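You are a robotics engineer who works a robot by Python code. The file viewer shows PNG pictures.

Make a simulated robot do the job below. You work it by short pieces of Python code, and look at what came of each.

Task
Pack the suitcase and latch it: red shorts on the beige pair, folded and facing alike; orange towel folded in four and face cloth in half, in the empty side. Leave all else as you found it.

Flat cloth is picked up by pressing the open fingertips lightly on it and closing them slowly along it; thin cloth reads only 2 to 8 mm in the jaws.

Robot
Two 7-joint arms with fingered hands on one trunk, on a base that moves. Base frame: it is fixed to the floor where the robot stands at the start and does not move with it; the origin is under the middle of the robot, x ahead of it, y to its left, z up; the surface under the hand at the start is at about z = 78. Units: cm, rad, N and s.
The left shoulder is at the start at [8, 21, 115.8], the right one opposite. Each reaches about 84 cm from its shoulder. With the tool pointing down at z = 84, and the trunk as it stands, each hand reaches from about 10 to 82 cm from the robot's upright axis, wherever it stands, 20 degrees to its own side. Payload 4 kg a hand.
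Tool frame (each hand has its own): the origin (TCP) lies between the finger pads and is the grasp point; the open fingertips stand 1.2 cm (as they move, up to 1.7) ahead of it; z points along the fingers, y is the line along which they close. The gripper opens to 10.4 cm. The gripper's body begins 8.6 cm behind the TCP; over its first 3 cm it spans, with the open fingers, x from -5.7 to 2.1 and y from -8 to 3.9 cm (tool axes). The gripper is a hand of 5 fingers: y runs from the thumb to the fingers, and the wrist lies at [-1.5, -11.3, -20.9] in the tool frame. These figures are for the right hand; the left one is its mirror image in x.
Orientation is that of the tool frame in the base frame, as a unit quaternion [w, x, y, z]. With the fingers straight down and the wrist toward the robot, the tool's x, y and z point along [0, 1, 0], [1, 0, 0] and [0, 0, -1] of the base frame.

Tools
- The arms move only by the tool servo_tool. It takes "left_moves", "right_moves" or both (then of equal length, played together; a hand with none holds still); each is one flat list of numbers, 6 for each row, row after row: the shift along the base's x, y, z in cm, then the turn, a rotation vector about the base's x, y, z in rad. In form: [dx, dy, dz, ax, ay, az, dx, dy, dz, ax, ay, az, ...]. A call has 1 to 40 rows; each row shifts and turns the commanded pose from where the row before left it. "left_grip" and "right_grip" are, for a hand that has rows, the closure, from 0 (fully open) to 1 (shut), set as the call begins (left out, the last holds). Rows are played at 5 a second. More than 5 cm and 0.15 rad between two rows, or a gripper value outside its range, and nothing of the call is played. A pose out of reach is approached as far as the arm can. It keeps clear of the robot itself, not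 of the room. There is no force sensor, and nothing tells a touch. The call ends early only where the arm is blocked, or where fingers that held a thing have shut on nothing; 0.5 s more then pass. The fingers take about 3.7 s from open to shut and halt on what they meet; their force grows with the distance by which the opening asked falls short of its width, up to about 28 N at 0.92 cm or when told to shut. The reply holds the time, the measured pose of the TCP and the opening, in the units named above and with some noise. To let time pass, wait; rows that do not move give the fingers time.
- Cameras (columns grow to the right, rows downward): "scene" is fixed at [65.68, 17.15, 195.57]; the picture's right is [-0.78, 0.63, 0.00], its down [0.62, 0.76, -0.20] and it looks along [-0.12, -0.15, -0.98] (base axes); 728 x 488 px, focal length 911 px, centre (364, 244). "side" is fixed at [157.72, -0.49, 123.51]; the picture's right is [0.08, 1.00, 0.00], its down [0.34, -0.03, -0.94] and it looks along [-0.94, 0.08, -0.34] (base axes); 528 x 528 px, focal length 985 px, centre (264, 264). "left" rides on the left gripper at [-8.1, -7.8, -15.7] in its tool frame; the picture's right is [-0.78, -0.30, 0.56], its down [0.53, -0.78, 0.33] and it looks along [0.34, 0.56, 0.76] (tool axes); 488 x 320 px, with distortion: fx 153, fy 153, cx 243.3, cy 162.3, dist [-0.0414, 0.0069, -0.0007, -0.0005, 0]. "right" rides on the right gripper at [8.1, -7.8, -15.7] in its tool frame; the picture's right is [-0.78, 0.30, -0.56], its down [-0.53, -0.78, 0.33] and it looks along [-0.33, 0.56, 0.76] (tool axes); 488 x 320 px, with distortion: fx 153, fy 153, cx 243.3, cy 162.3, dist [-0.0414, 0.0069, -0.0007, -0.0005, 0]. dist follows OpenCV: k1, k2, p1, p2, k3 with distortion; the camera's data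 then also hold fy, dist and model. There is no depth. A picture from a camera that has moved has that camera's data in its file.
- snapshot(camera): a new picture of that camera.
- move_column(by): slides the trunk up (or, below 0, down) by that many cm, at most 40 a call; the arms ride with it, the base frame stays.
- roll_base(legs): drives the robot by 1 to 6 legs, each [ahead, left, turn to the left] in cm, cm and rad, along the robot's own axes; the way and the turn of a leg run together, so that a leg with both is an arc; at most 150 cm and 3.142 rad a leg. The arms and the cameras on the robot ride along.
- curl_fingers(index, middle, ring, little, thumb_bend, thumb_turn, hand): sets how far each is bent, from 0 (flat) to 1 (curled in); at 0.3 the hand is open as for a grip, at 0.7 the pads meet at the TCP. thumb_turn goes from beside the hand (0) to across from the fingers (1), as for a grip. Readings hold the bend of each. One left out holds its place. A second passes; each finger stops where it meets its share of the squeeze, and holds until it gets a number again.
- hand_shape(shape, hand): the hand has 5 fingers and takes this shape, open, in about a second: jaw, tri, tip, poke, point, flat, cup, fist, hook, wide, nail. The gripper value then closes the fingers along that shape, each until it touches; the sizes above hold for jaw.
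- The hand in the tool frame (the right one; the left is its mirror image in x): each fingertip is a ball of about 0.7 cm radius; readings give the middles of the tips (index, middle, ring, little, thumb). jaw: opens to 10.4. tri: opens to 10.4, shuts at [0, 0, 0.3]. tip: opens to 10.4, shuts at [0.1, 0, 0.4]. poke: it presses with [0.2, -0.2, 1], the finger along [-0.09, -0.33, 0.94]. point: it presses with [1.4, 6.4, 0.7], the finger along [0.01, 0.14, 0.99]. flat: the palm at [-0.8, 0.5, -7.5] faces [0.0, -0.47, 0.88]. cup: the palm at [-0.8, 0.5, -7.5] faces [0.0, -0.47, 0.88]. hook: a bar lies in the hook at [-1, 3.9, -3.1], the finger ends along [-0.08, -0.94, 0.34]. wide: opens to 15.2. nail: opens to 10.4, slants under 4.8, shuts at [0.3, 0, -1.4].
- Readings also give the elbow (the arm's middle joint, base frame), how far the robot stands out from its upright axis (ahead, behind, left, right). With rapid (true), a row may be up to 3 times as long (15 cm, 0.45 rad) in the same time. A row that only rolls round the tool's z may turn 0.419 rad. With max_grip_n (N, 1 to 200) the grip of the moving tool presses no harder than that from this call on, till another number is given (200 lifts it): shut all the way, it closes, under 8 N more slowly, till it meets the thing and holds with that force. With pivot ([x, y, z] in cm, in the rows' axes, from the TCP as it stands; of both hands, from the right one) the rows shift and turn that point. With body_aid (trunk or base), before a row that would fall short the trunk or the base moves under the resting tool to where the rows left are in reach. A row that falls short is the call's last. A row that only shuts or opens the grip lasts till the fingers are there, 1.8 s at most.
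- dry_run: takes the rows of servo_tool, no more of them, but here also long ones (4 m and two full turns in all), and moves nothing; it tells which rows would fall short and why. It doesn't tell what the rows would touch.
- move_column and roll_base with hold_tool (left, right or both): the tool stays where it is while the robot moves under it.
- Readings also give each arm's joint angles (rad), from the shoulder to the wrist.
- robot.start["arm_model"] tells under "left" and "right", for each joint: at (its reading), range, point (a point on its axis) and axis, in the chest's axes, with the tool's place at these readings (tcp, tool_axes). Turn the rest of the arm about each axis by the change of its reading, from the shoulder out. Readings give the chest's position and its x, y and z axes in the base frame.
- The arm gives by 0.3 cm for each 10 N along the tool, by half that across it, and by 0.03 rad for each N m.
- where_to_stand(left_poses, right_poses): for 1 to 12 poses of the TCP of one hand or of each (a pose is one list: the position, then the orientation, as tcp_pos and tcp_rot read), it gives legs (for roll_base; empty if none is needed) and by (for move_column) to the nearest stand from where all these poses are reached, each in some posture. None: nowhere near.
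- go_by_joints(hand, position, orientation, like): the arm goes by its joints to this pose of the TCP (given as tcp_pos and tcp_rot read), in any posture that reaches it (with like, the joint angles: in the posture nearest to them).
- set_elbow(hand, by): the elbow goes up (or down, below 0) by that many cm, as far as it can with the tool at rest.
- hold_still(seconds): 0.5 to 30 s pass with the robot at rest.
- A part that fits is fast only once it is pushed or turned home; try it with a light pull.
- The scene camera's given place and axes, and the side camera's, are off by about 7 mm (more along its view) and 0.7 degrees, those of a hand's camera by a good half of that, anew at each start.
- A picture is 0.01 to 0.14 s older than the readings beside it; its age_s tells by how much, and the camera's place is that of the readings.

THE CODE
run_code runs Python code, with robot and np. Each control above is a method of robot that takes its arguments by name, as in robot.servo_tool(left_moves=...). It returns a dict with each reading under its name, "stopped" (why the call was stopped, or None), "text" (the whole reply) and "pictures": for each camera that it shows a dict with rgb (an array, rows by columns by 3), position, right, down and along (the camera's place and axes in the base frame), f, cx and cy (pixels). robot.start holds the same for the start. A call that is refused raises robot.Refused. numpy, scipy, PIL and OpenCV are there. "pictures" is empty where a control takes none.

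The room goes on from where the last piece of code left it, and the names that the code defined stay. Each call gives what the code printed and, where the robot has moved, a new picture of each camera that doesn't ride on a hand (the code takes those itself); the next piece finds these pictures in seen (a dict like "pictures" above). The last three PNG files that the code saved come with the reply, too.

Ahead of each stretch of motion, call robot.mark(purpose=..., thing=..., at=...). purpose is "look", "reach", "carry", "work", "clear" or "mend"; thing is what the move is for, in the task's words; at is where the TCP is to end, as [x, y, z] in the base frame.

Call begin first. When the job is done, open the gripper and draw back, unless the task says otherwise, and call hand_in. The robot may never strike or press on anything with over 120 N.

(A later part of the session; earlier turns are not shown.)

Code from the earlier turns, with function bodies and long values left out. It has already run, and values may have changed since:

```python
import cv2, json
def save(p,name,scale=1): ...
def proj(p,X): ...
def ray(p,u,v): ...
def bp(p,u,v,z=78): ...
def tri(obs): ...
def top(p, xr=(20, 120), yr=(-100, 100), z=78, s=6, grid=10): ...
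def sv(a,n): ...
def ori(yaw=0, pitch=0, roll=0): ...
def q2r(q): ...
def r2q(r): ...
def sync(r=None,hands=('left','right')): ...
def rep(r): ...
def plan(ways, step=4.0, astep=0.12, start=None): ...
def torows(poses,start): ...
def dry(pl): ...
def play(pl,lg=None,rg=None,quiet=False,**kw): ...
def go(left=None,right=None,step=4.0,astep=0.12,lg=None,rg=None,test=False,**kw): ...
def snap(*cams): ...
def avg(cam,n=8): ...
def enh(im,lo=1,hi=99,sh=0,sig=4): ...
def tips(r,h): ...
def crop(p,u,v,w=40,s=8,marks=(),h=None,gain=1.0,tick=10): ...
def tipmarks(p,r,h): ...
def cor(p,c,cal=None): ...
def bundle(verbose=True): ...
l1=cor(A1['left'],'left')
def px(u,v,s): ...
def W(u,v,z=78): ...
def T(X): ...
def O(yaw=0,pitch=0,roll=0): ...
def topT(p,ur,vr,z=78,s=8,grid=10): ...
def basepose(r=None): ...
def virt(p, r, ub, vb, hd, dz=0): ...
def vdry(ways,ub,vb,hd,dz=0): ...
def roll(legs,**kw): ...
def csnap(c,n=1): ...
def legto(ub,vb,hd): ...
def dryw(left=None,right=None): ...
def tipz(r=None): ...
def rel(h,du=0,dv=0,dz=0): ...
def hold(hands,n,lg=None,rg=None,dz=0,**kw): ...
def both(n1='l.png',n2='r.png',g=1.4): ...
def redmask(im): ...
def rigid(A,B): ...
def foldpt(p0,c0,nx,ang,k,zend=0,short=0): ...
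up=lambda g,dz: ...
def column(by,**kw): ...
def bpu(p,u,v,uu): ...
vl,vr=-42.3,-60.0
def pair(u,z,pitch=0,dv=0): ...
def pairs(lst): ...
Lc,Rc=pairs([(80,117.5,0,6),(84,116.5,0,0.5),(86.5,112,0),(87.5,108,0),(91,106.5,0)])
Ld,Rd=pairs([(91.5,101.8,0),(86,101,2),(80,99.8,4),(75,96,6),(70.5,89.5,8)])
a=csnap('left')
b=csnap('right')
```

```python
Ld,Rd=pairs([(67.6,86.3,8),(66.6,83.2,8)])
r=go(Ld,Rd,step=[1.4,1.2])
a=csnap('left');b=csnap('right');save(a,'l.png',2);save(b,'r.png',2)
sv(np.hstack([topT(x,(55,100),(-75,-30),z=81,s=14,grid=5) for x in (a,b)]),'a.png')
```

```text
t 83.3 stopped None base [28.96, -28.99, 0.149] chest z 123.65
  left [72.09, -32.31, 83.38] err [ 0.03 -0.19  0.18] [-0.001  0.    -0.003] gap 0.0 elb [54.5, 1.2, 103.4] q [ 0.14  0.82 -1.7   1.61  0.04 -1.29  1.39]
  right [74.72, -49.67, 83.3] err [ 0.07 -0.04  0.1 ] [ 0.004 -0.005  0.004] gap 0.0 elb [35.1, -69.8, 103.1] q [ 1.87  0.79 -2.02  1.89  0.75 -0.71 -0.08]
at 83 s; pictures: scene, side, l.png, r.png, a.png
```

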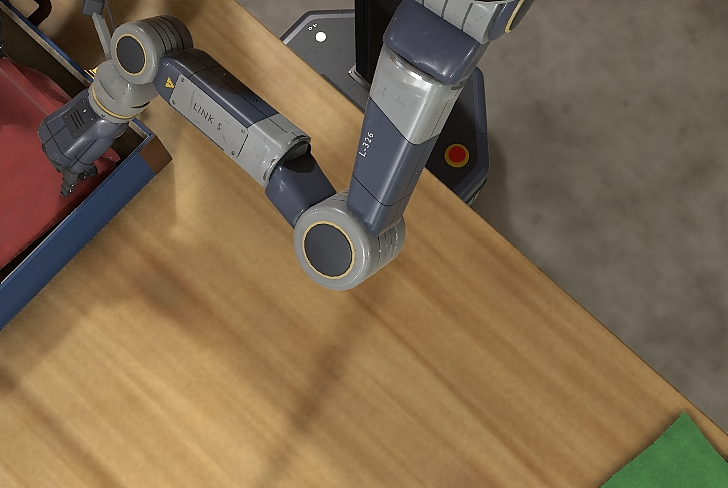

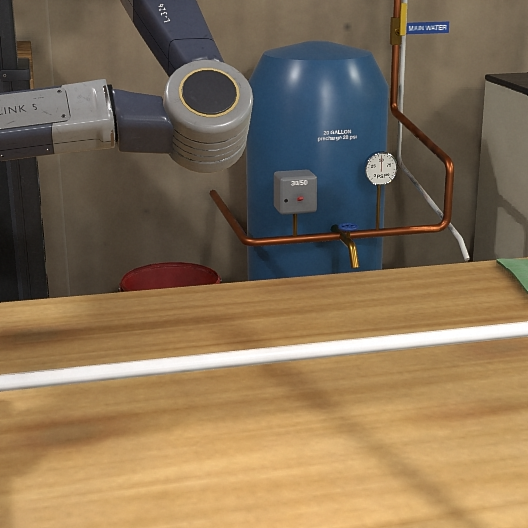

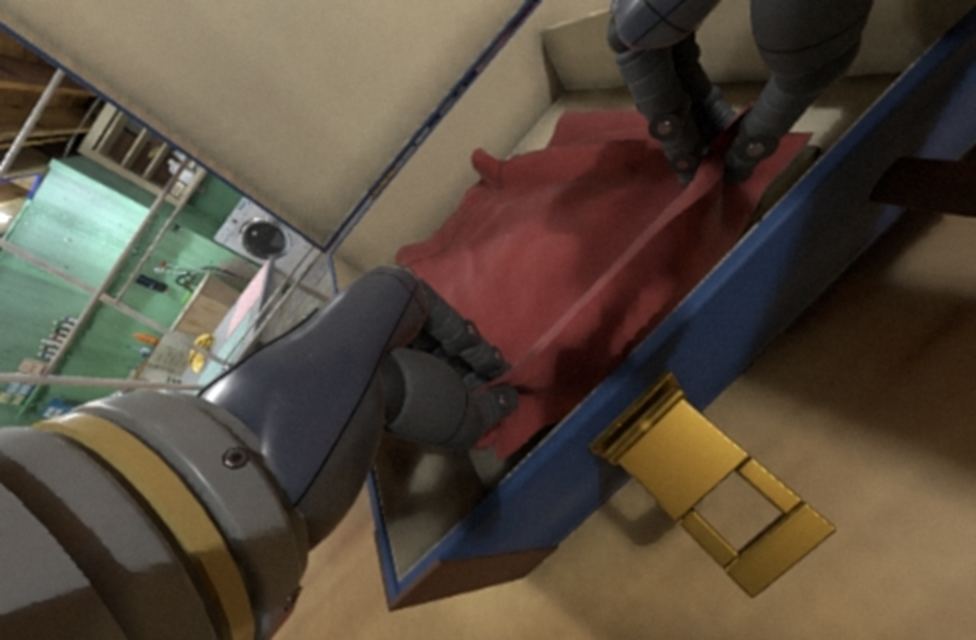

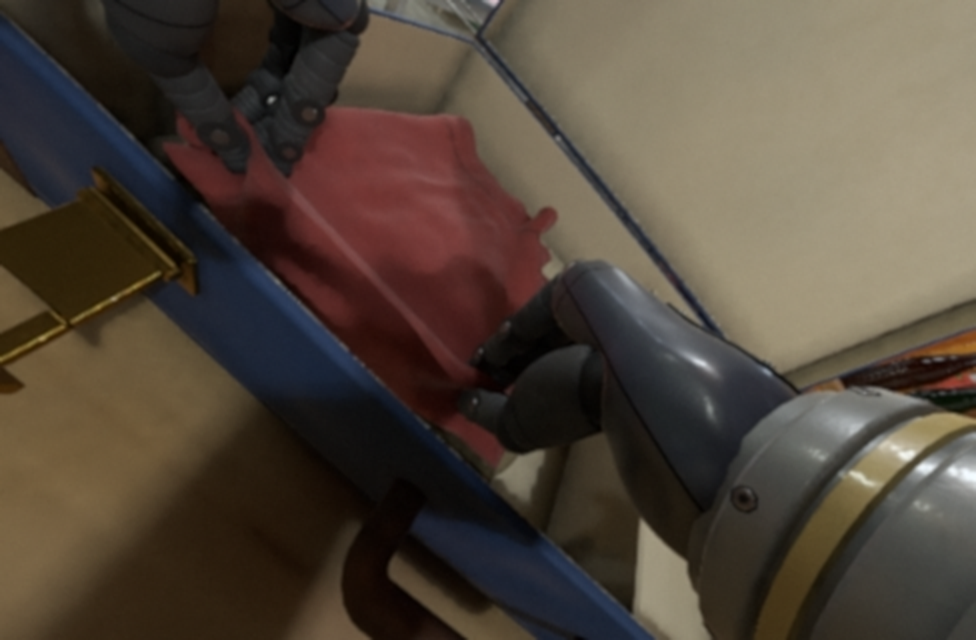

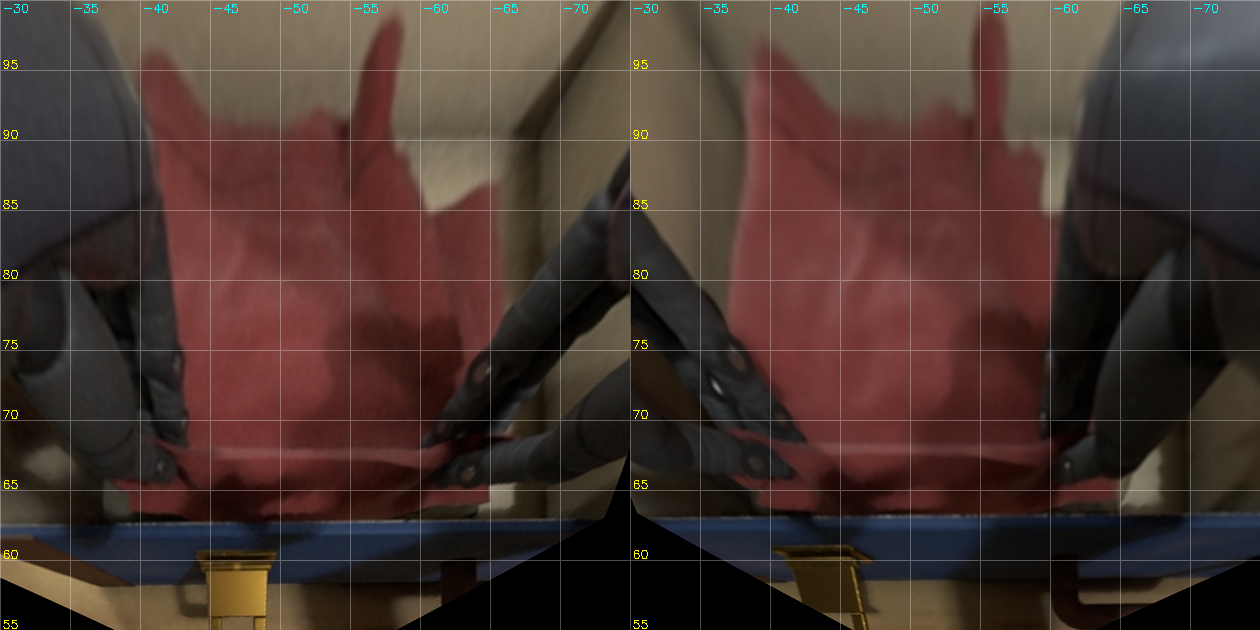

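```python
LATCH_A=csnap('left',6);LATCH_B=csnap('right',6)
robot.mark(purpose='clear',thing='red shorts',at=W(66,-60,99).tolist())
r=hold(['left','right'],6,lg=0.66,rg=0.66,quiet=True)
Ld,Rd=pairs([(67,88,5),(68,100,0)])
r=go(Ld,Rd,step=[1.6,3])
a=csnap('left',4);b=csnap('right',4);save(a,'l.png',2);save(b,'r.png',2)
sv(np.hstack([enh(topT(x,(55,100),(-75,-30),z=81,s=15,grid=5),sh=0.8,sig=8) for x in (a,b)]),'a.png')
```

```text
t 88.1 stopped None base [28.96, -28.99, 0.149] chest z 123.69
  left [73.45, -32.01, 100.06] err [ 0.   -0.1   0.06] [ 0.003  0.003 -0.003] gap 3.62 elb [60.2, -0.5, 111.0] q [ 0.02  1.15 -1.29  1.73  0.56 -1.66  1.15]
  right [76.09, -49.37, 100.11] err [0.05 0.05 0.11] [ 0.003 -0.002  0.001] gap 3.51 elb [45.7, -75.0, 110.6] q [ 1.44  1.13 -1.41  2.07  1.09 -1.27  0.24]
at 88 s; pictures: scene, side, l.png, r.png, a.png
```

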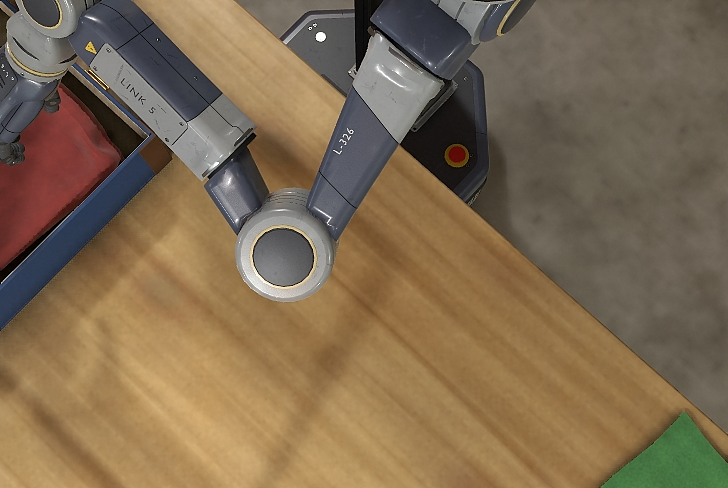

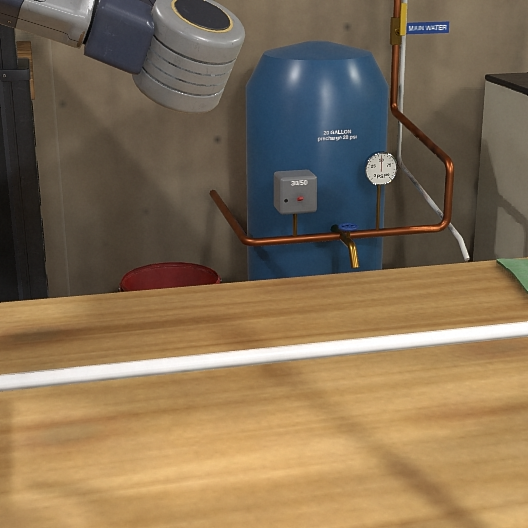

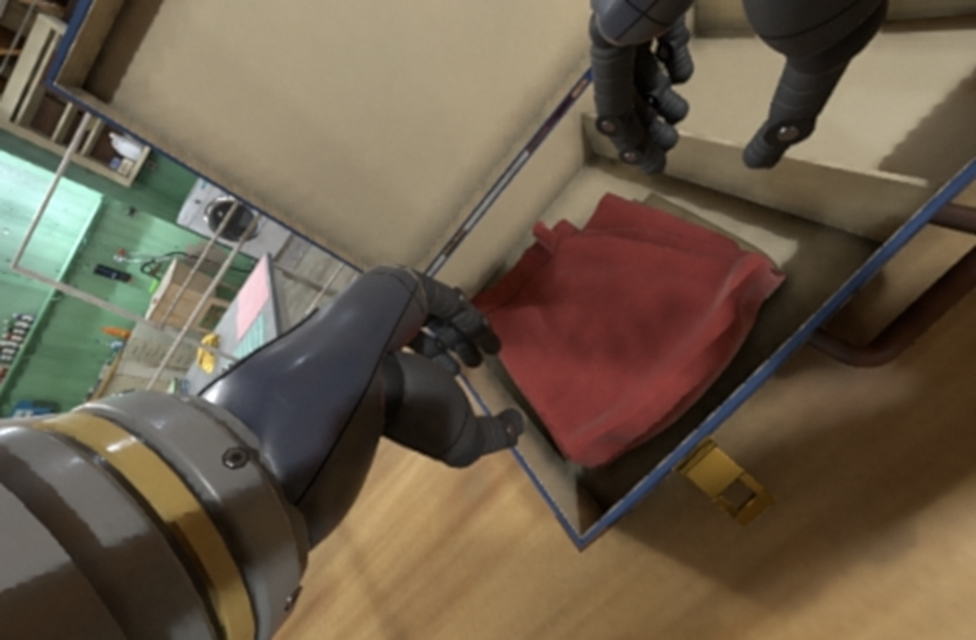

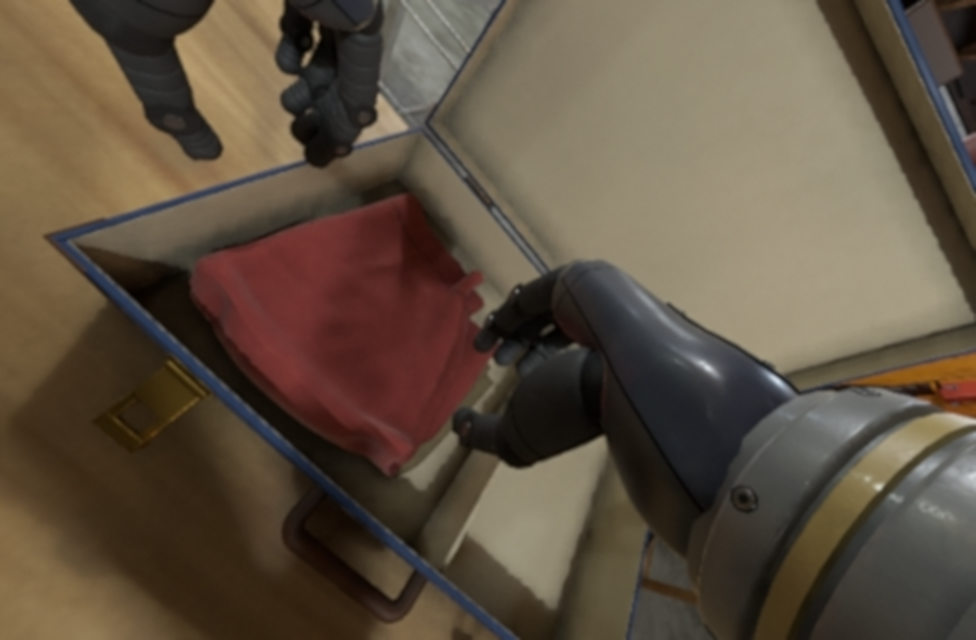

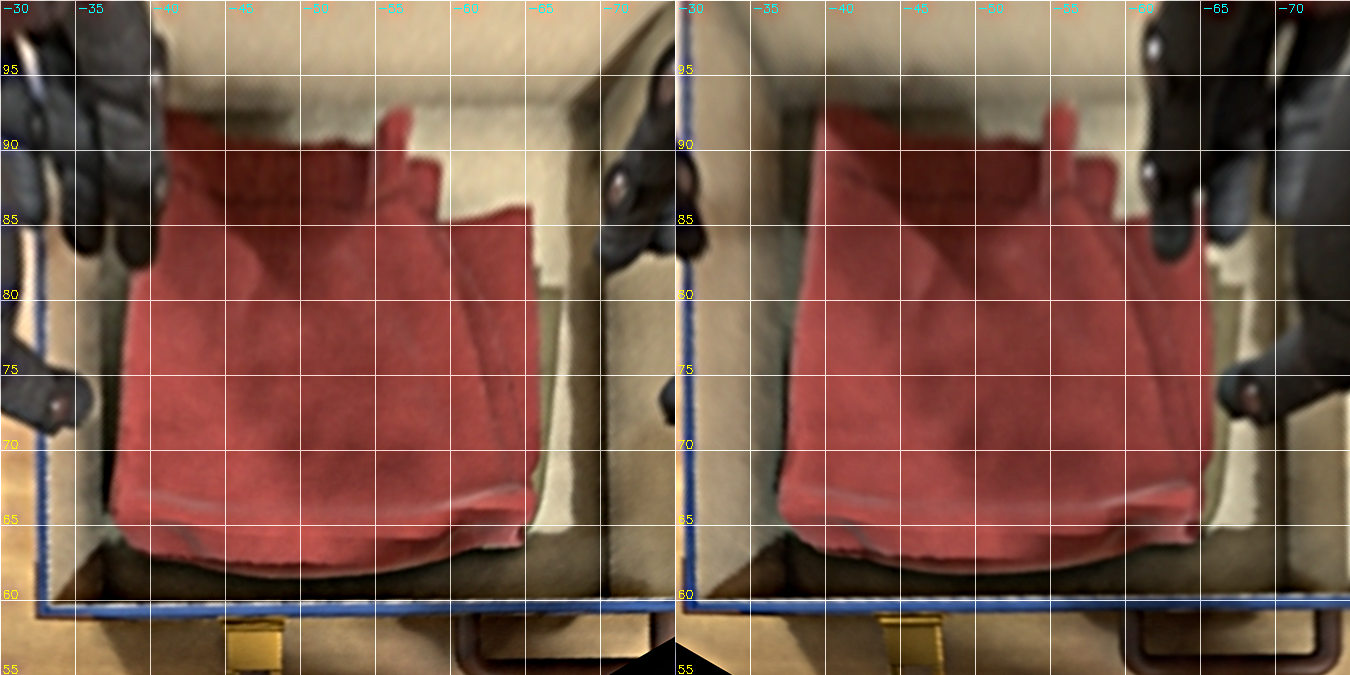

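```python
stand=(23,26,10)
hL=(W(75,61,95),O(-8)); hR=(W(76,35,95),O(22))
La=[virt(*hL,*stand)];Ra=[virt(*hR,*stand)]
print(T(La[0][0]),T(Ra[0][0]))
if dryw(La,Ra):
    robot.mark(purpose='reach',thing='orange towel',at=hL[0].tolist())
    r=go(La,Ra,lg=0.5,rg=0.5)
    r=roll([legto(*stand)])
    a=csnap('left',10);b=csnap('right',10);save(a,'l.png',2.5);save(b,'r.png',2.5)
    sv(np.hstack([enh(topT(x,(65,105),(28,68),z=80,s=18,grid=5),sh=0.8,sig=6) for x in (a,b)]),'a.png')
```

```text
[81.64 -7.33 95.  ] [ 78.17 -33.12  95.  ]
every row is in reach
t 91.3 stopped None base [28.96, -28.99, 0.149] chest z 123.67
  left [81.84, 4.69, 95.1] err [0.   0.02 0.1 ] [-0.001  0.002  0.002] gap 5.13 elb [43.1, 17.5, 108.8] q [ 0.98  1.07 -1.3   1.53  0.97 -1.14  0.12]
  right [82.18, -21.27, 95.04] err [0.01 0.08 0.04] [ 0.002 -0.001  0.003] gap 5.1 elb [65.9, -55.7, 110.1] q [ 0.35  1.11 -1.39  1.59  0.58 -1.35  0.96]
t 95.2 stopped None base [18.85, 29.12, 0.319] chest z 123.67
  left [65.26, 71.21, 95.02] err [0. 0. 0.] [0. 0. 0.] gap 5.13 elb [24.9, 77.2, 108.8] q [ 0.98  1.07 -1.31  1.53  0.97 -1.14  0.12]
  right [69.96, 45.68, 95.06] err [0. 0. 0.] [0. 0. 0.] gap 5.1 elb [59.8, 8.9, 110.1] q [ 0.35  1.12 -1.39  1.59  0.58 -1.35  0.96]
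  stand [22.9  26.05] 9.9  L [74.96 60.91 95.02]  R [75.88 34.97 95.06]
at 95 s; pictures: scene, side, l.png, r.png, a.png
```

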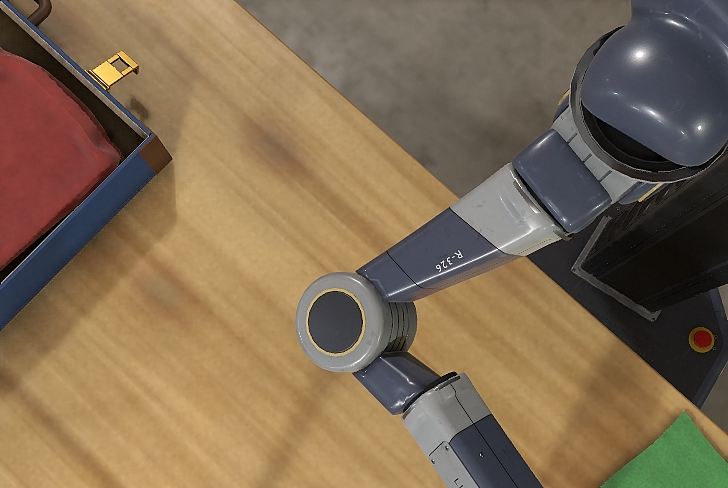

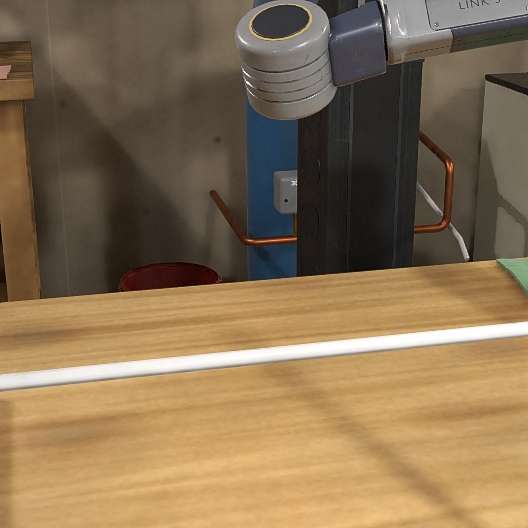

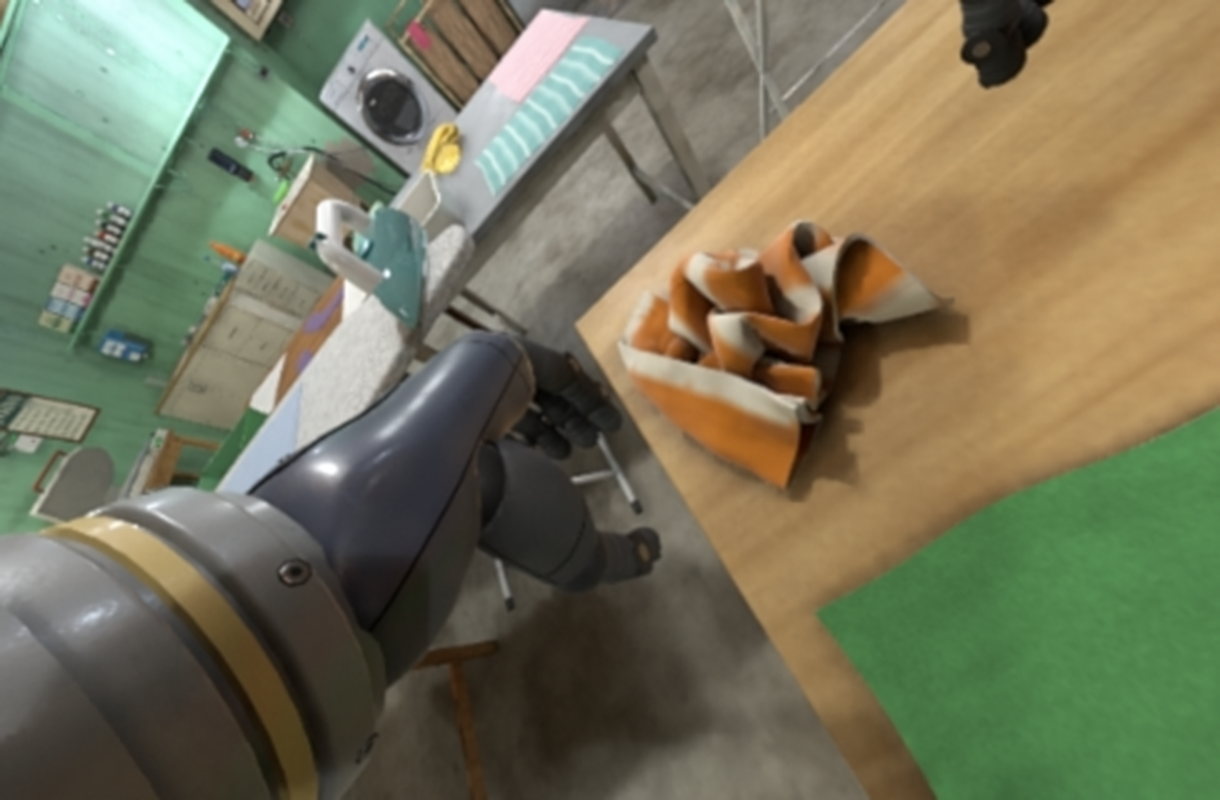

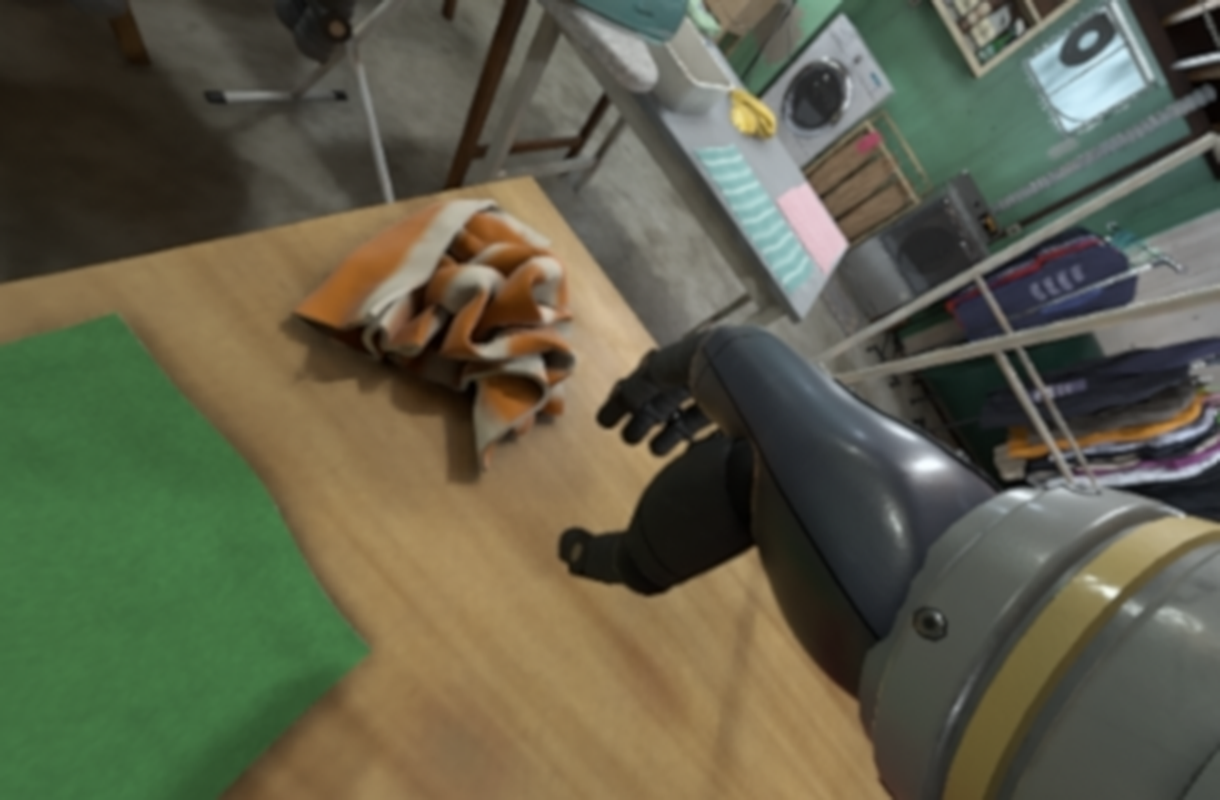

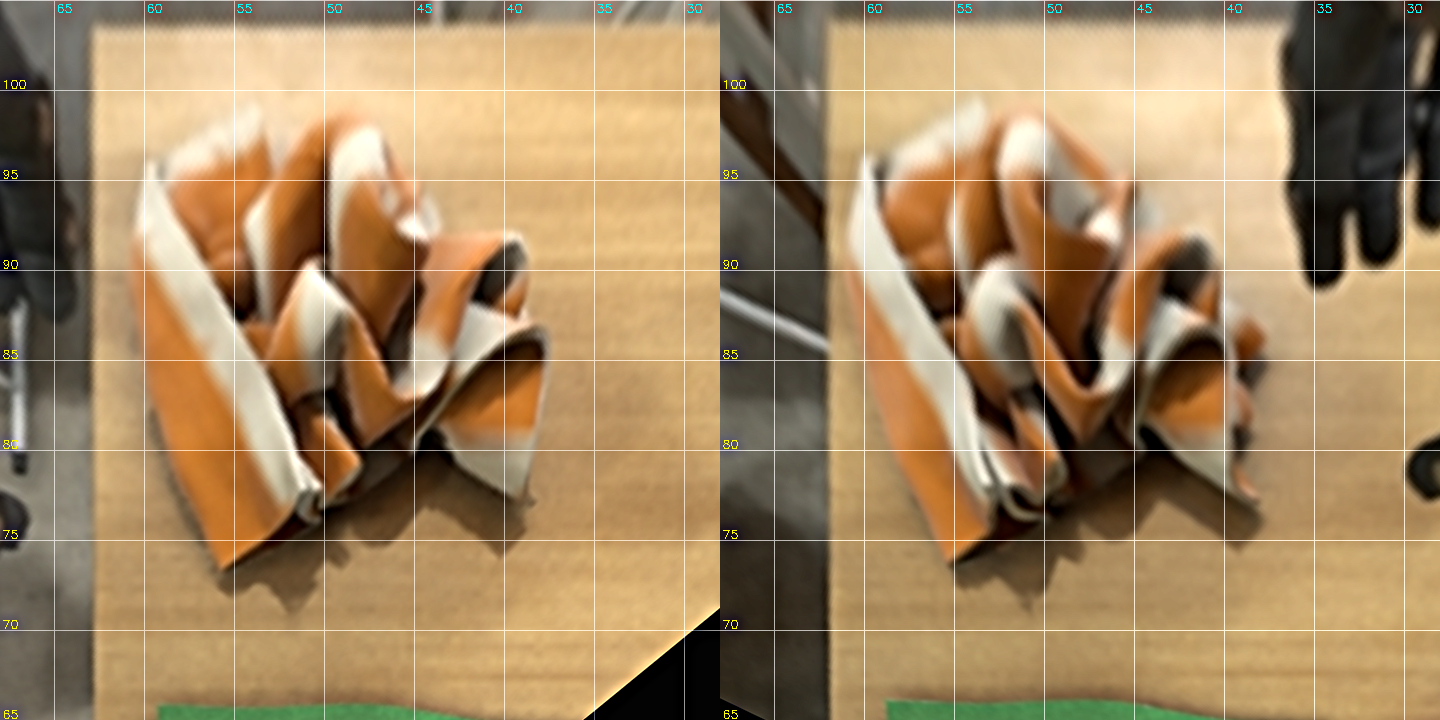

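```python
def persp(p,target,fov=40,size=720,up=None):
    # virtual pinhole view from the same place, looking at target, upright
    al=np.array(target)-p['position'];al/=np.linalg.norm(al); up=np.array([0,0,1.]) if up is None else np.array(up,float)
    rt=np.cross(al,up);rt/=np.linalg.norm(rt);dn=np.cross(al,rt)
    f=size/2/np.tan(np.radians(fov/2)); g=(np.arange(size)-size/2)/f; X,Y=np.meshgrid(g,g)
    D=al+X[...,None]*rt+Y[...,None]*dn
    uv,d=proj(p,p['position']+D*50); uv[d<1]=-10
    src=p.get('f32',p['rgb'].astype(np.float32))
    im=cv2.remap(src,uv[...,0].astype(np.float32),uv[...,1].astype(np.float32),cv2.INTER_LANCZOS4)
    return dict(rgb=np.clip(im,0,255).astype(np.uint8),position=p['position'],right=rt,down=dn,along=al,f=f,cx=size/2,cy=size/2)
def deconv(p,sig=0.9,it=15):
    q=dict(p);f=np.maximum(p.get('f32',p['rgb'].astype(np.float32)),1);e=f.copy()
    for _ in range(it): e*=cv2.GaussianBlur(f/np.maximum(cv2.GaussianBlur(e,(0,0),sig),1e-3),(0,0),sig)
    q['f32']=e;q['rgb']=np.clip(e,0,255).astype(np.uint8);return q
def gam(im,g=1.4): return (255*(im/255.)**(1/g)).astype(np.uint8)
def ticks(im,st=100):
    im=np.ascontiguousarray(im.copy())
    for k in range(st,im.shape[1],st): cv2.line(im,(k,0),(k,8),(255,255,0),1);cv2.putText(im,str(k),(k+2,18),0,0.4,(255,255,0),1)
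    for k in range(st,im.shape[0],st): cv2.line(im,(0,k),(8,k),(0,255,255),1);cv2.putText(im,str(k),(10,k+4),0,0.4,(0,255,255),1)
    return im
a=csnap('left',24);b=csnap('right',24);TA,TB=a,b
va=persp(deconv(a,0.8),W(85,49,81),42,900);vb=persp(deconv(b,1.0),W(85,49,81),42,900)
sv(ticks(gam(va['rgb'])),'a.png');sv(ticks(gam(vb['rgb'])),'b.png')
vc=persp(deconv(l1,0.8),W(85,49,81),32,900);sv(ticks(gam(vc['rgb'])),'c.png')
```

```text
at 95 s; pictures: a.png, b.png, c.png
```

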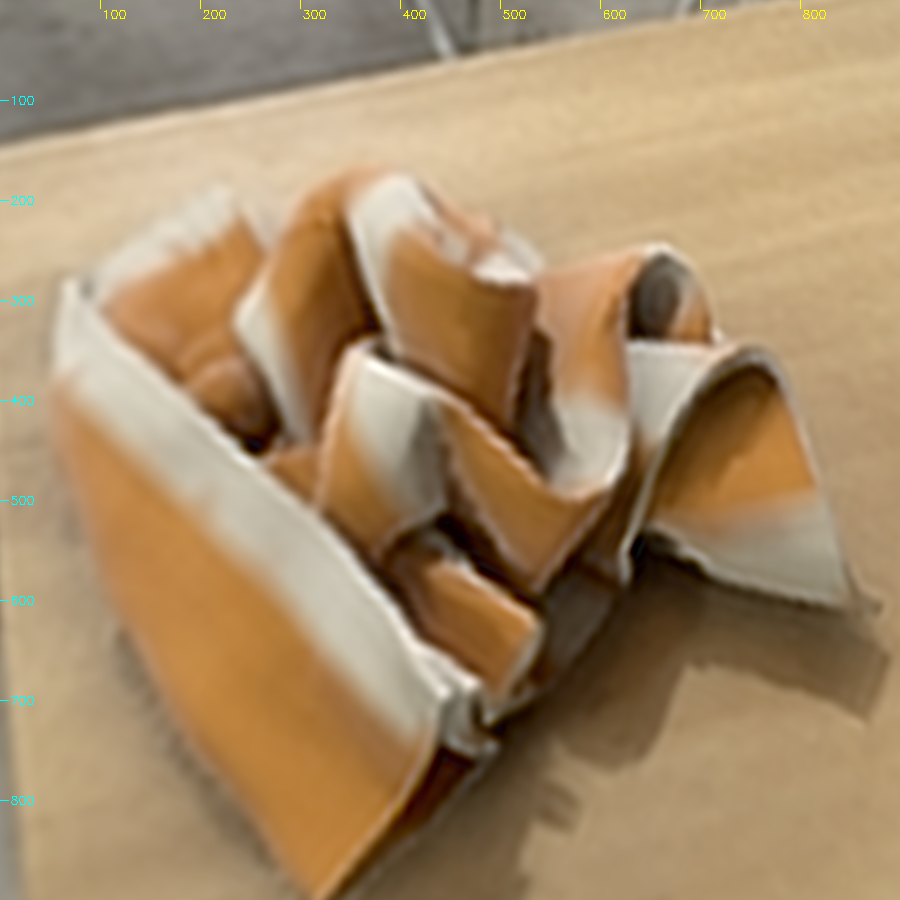

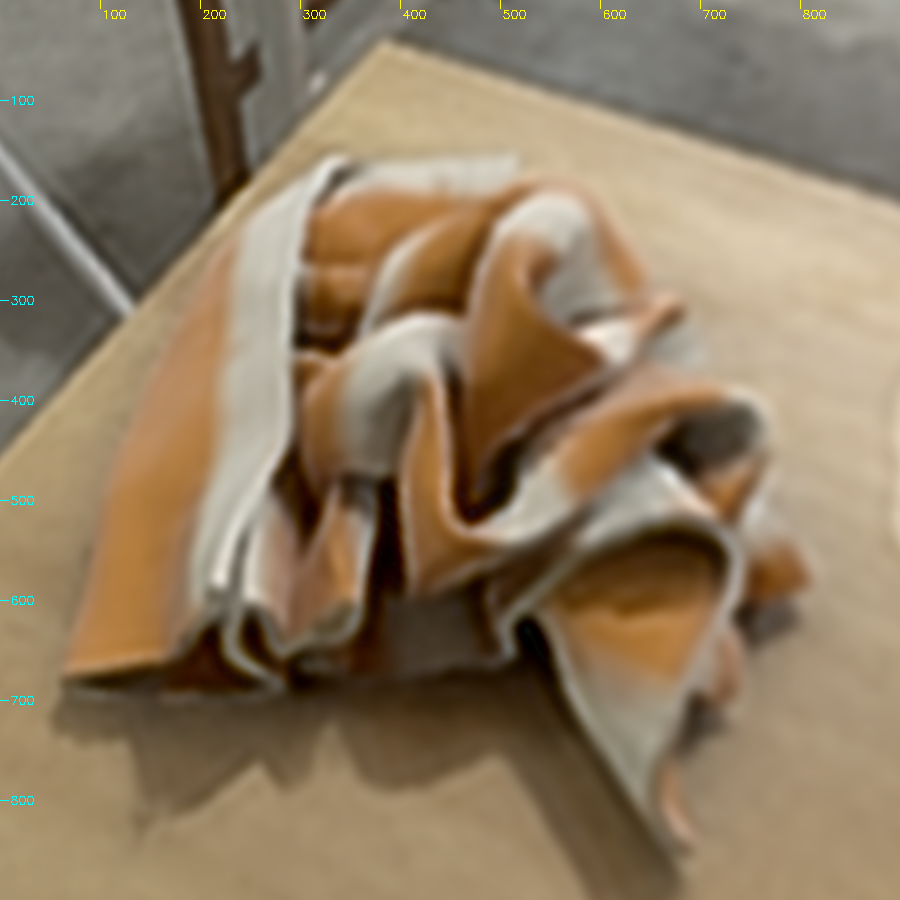

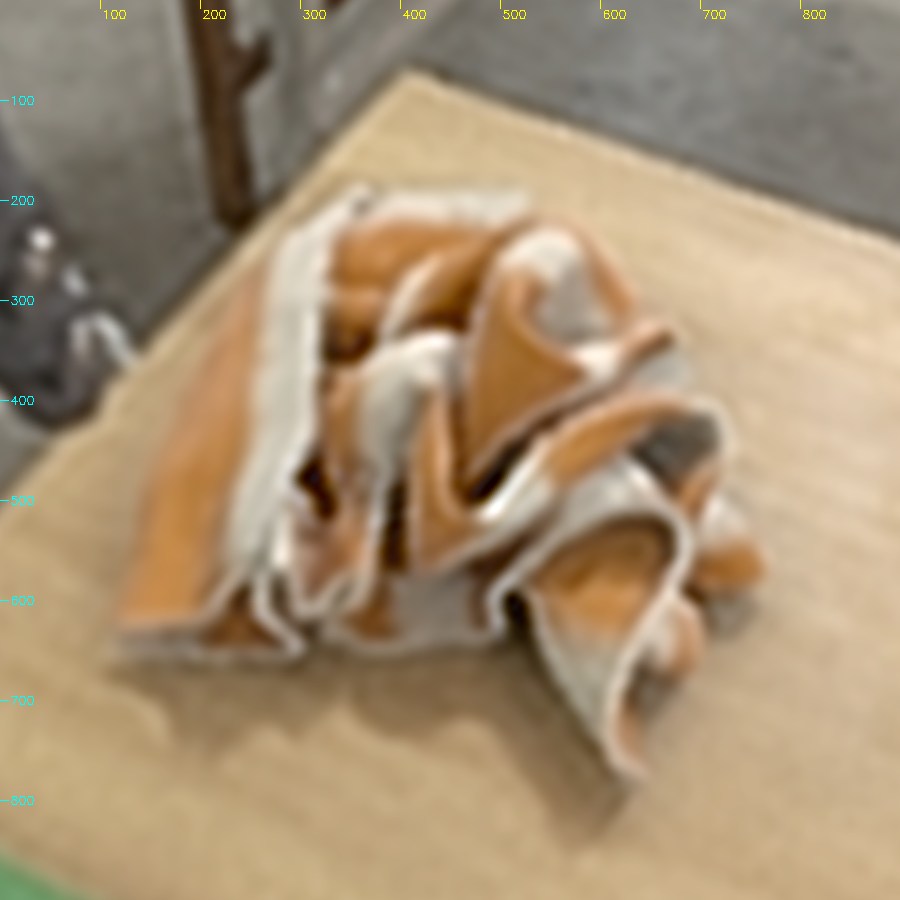

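```python
pts={'C1':[(a,*px(784,488,2.5)),(b,*px(295,313,2.5))],
'C1ridge':[(va,445,690),(vb,215,590),(vc,250,575)],
'C1 far':[(va,70,280),(vb,330,160),(vc,360,190)],
'C2':[(va,880,605),(vb,690,848),(vc,640,780)],
'C2white':[(va,850,603),(vb,650,812)],
'C2 o/w':[(va,817,495),(vb,690,690),(vc,640,650)],
'arch top':[(va,750,352),(vb,690,522),(vc,645,510)],
'C2 root':[(va,640,535),(vb,525,615),(vc,520,590)],
'far corner':[(va,225,188),(vb,515,158),(vc,528,193)],
'peak':[(va,365,350),(vb,435,320),(vc,435,340)]}
for k,o in pts.items():
    X,e=tri(o);print(k,T(X),[x.tolist() for x in e])
va2=persp(deconv(a,0.8),W(76,54,80),22,700);vb2=persp(deconv(b,1.0),W(76,54,80),22,700)
va3=persp(deconv(a,0.8),W(80,41,80),22,700);vb3=persp(deconv(b,1.0),W(80,41,80),22,700)
sv(np.vstack([np.hstack([ticks(gam(v['rgb'],1.8)) for v in vv]) for vv in [(va2,vb2),(va3,vb3)]]),'a.png')
```

```text
C1 [73.81 55.77 78.93] [[-0.6, -0.8], [-1.0, 0.4]]
C1ridge [76.65 51.52 82.82] [[-1.0, 11.9], [5.7, 10.1], [2.3, -14.9]]
C1 far [95.66 59.52 80.36] [[0.2, -0.2], [4.6, 0.5], [-4.5, -0.5]]
C2 [77.41 38.   79.42] [[-1.3, -3.6], [1.4, 3.1], [-2.5, 0.7]]
C2white [77.34 39.33 80.5 ] [[-1.2, -4.2], [-2.1, 4.4]]
C2 o/w [80.13 39.52 82.12] [[-1.8, -4.7], [0.2, 6.4], [-1.6, -0.9]]
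arch top [83.01 41.   85.26] [[-0.4, 5.3], [5.1, 2.1], [-1.2, -5.4]]
C2 root [81.02 44.36 80.65] [[-1.6, -5.5], [6.0, 3.9], [-7.2, 1.2]]
far corner [99.66 53.65 79.61] [[-1.2, -5.0], [1.0, 3.5], [-2.4, 1.0]]
peak [87.47 50.9  83.48] [[0.3, 1.1], [-2.8, 1.8], [2.8, -2.4]]
at 95 s; pictures: a.png
```

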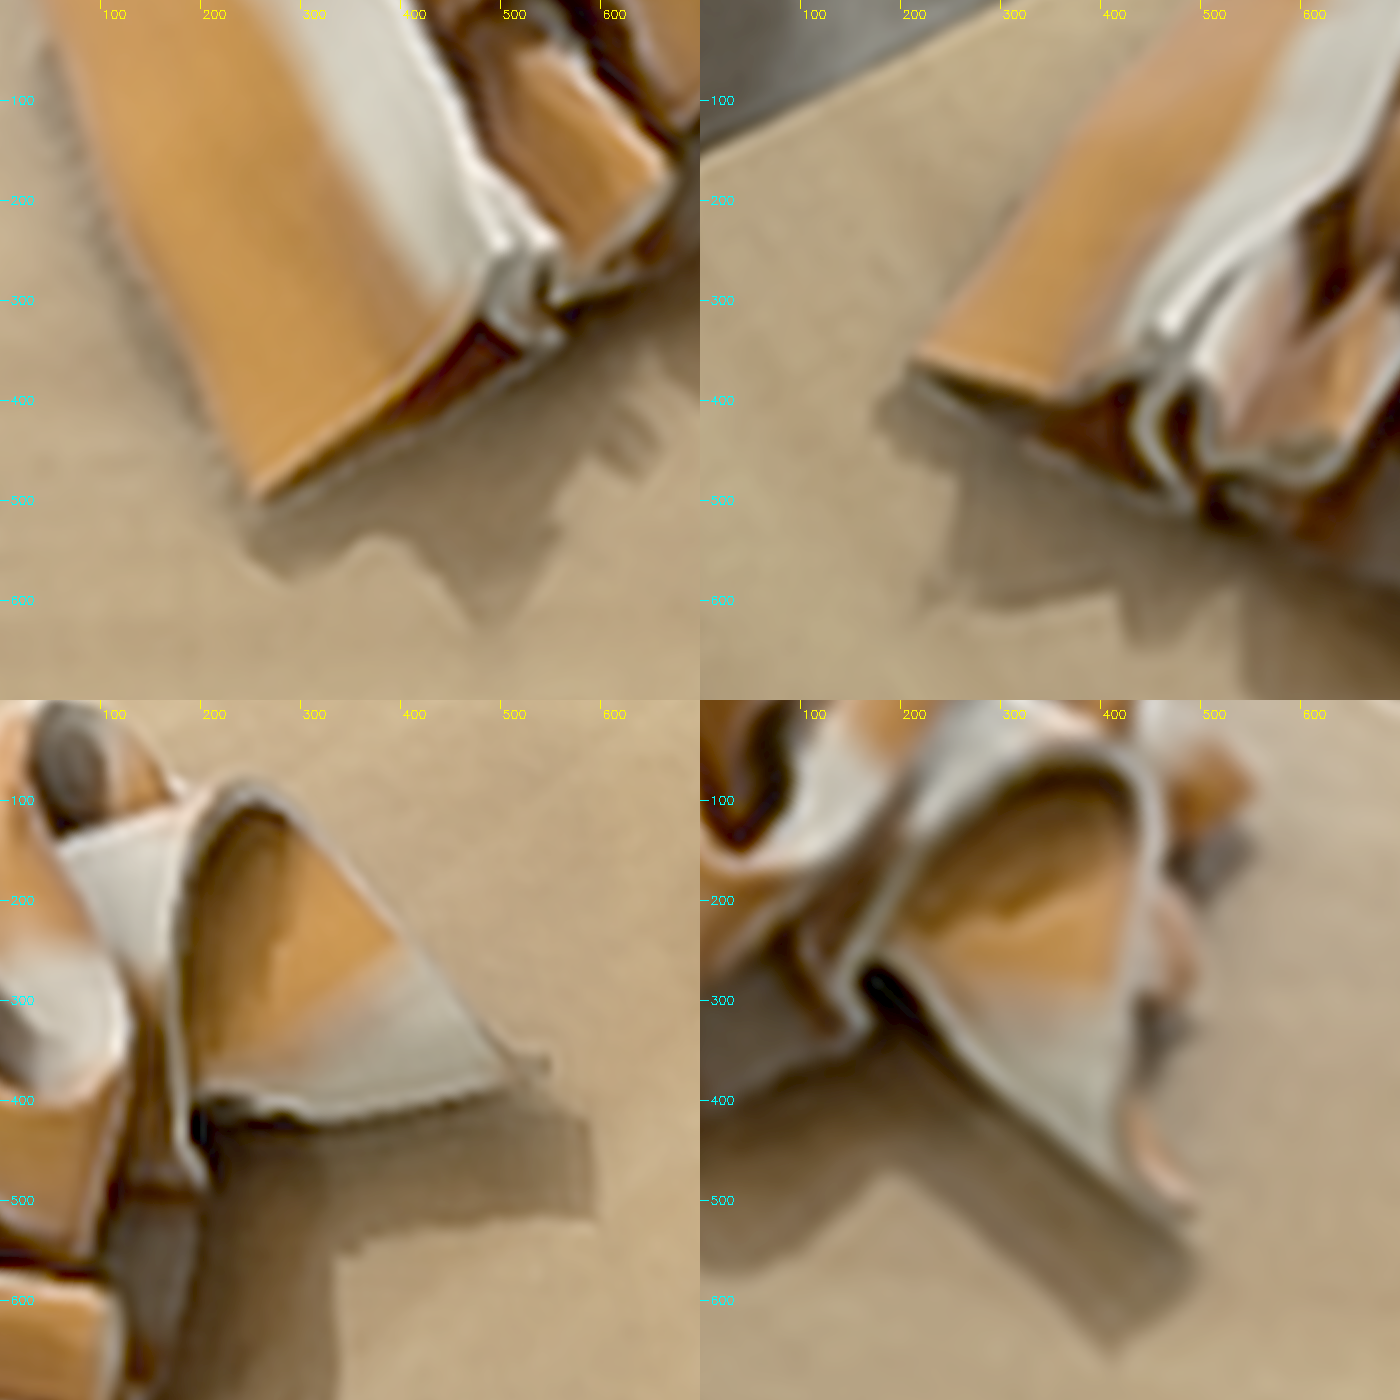

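```python
stand=(29,25,-5)
hL=(W(99,55.5,89),O(-11)); gL=(W(98.8,53.9,79.3),O(-11))
d=vdry({'left':[hL,gL,(W(88,45,110),O(-15))]},*stand)
if 'every row is in reach' in d['text']:
    robot.mark(purpose='reach',thing='orange towel, far corner',at=gL[0].tolist())
    r=roll([legto(*stand)])
    hR=(W(87,28,93),O(35))
    if dryw([hL],[hR]):
        r=go([hL],[hR],lg=0.68,step=3)
        a=csnap('left',16);b=csnap('right',16)
        va=persp(deconv(a,0.8),W(96,53,80),40,800,up=W(1,0,0.3));vb=persp(deconv(b,1.0),W(95,53,80),30,800)
        sv(np.hstack([ticks(gam(v['rgb'],1.2)) for v in (va,vb)]),'a.png'); save(a,'l.png',2)
```

```text
(29, 25, -5, 0) every row is in reach
t 97.1 stopped None base [24.89, 28.88, 0.062] chest z 123.67
  left [80.72, 57.65, 95.06] err [0. 0. 0.] [0. 0. 0.] gap 5.13 elb [43.3, 73.9, 108.8] q [ 0.98  1.07 -1.31  1.53  0.97 -1.14  0.12]
  right [78.71, 31.82, 95.08] err [0. 0. 0.] [0. 0. 0.] gap 5.1 elb [59.4, -1.1, 110.1] q [ 0.35  1.12 -1.39  1.59  0.58 -1.35  0.96]
  stand [28.84 24.93] -4.8  L [88.28 45.24 95.06]  R [82.51 19.98 95.08]
every row is in reach
t 98.9 stopped None base [24.89, 28.88, 0.062] chest z 123.67
  left [89.85, 69.33, 89.01] err [ 0.02 -0.04  0.01] [-0.    -0.003 -0.003] gap 3.48 elb [48.2, 71.6, 110.0] q [ 0.78  1.12 -1.2   0.87  1.07 -0.89 -0.12]
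  right [81.99, 40.4, 92.99] err [ 0.01 -0.01 -0.01] [ 0.    -0.     0.001] gap 5.1 elb [61.6, 4.3, 111.7] q [ 0.14  1.18 -1.35  1.2   0.9  -1.    0.37]
at 99 s; pictures: scene, side, a.png, l.png
```

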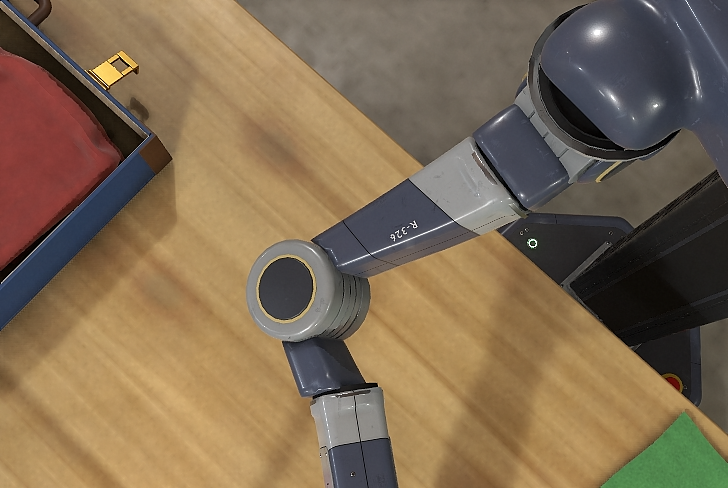

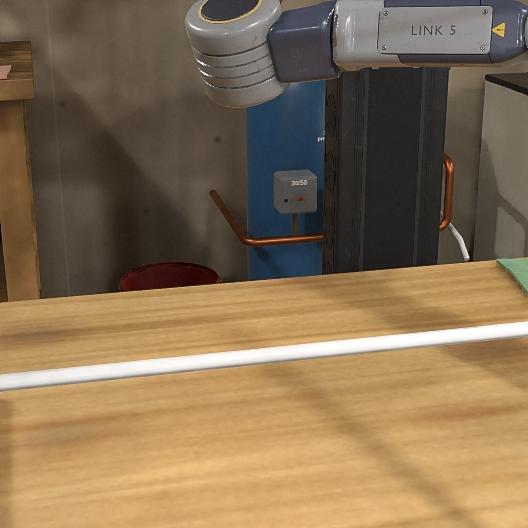

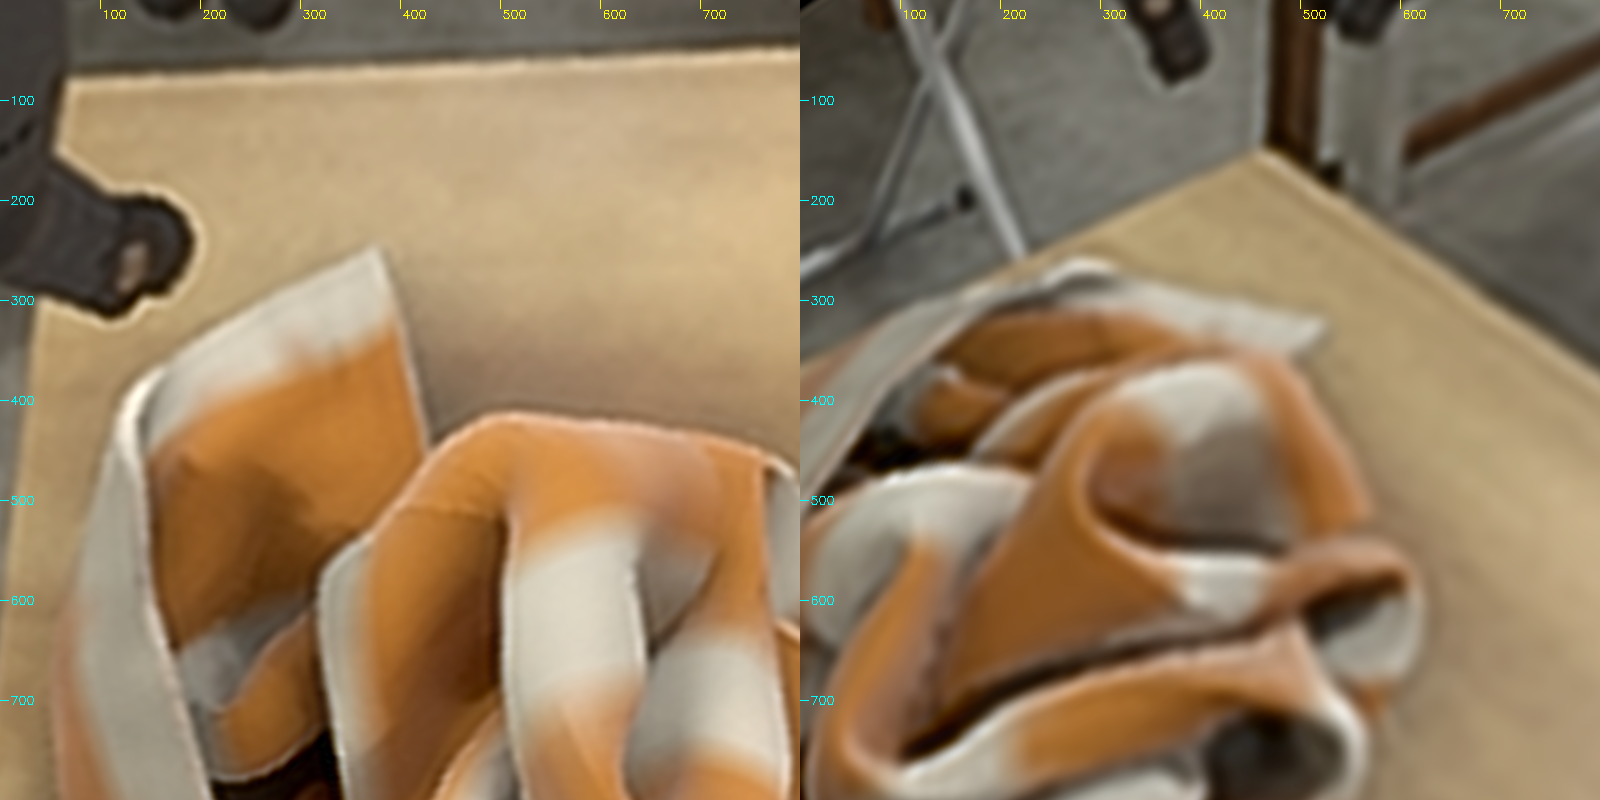

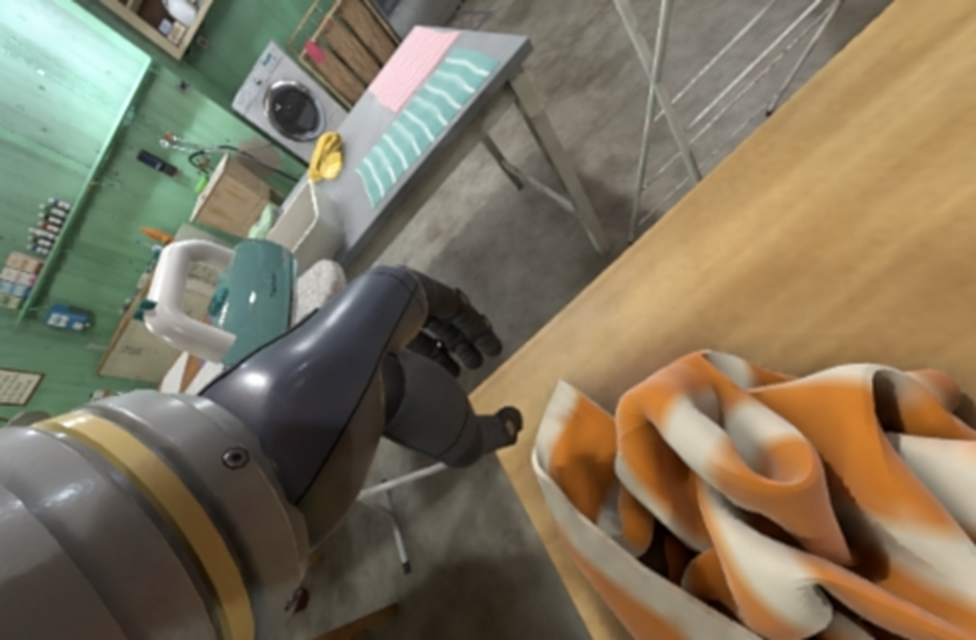

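```python
va0=persp(TA,W(85,49,81),42,900);vb0=persp(TB,W(85,49,81),42,900)
for k,o in {'F':[(va,378,246),(vb,526,322),(va0,225,188),(vb0,515,158)],'F2':[(va,378,246),(vb,526,322)],'turn':[(va,130,405),(vb,285,262)],'w/o on long edge':[(va,397,322),(vb,490,360)],'loop top':[(va,520,415),(vb,440,350)]}.items():
    X,e=tri(o);print(k,T(X),[x.tolist() for x in e])
sv(topT(deconv(a,0.8),(86,106),(44,64),z=79.5,s=40,grid=2),'a.png')
```

```text
F [100.16  53.79  79.27] [[1.9, -0.1], [-6.5, 6.5], [-5.6, -7.0], [3.0, 1.7]]
F2 [100.18  53.72  79.51] [[2.7, -4.5], [-4.3, 1.1]]
turn [95.72 59.39 80.51] [[0.5, -0.6], [-0.6, 0.0]]
w/o on long edge [98.22 53.14 79.52] [[3.6, -5.5], [-5.5, 1.1]]
loop top [94.4  50.21 84.18] [[-8.8, 14.2], [12.9, -2.8]]
at 99 s; pictures: a.png
```

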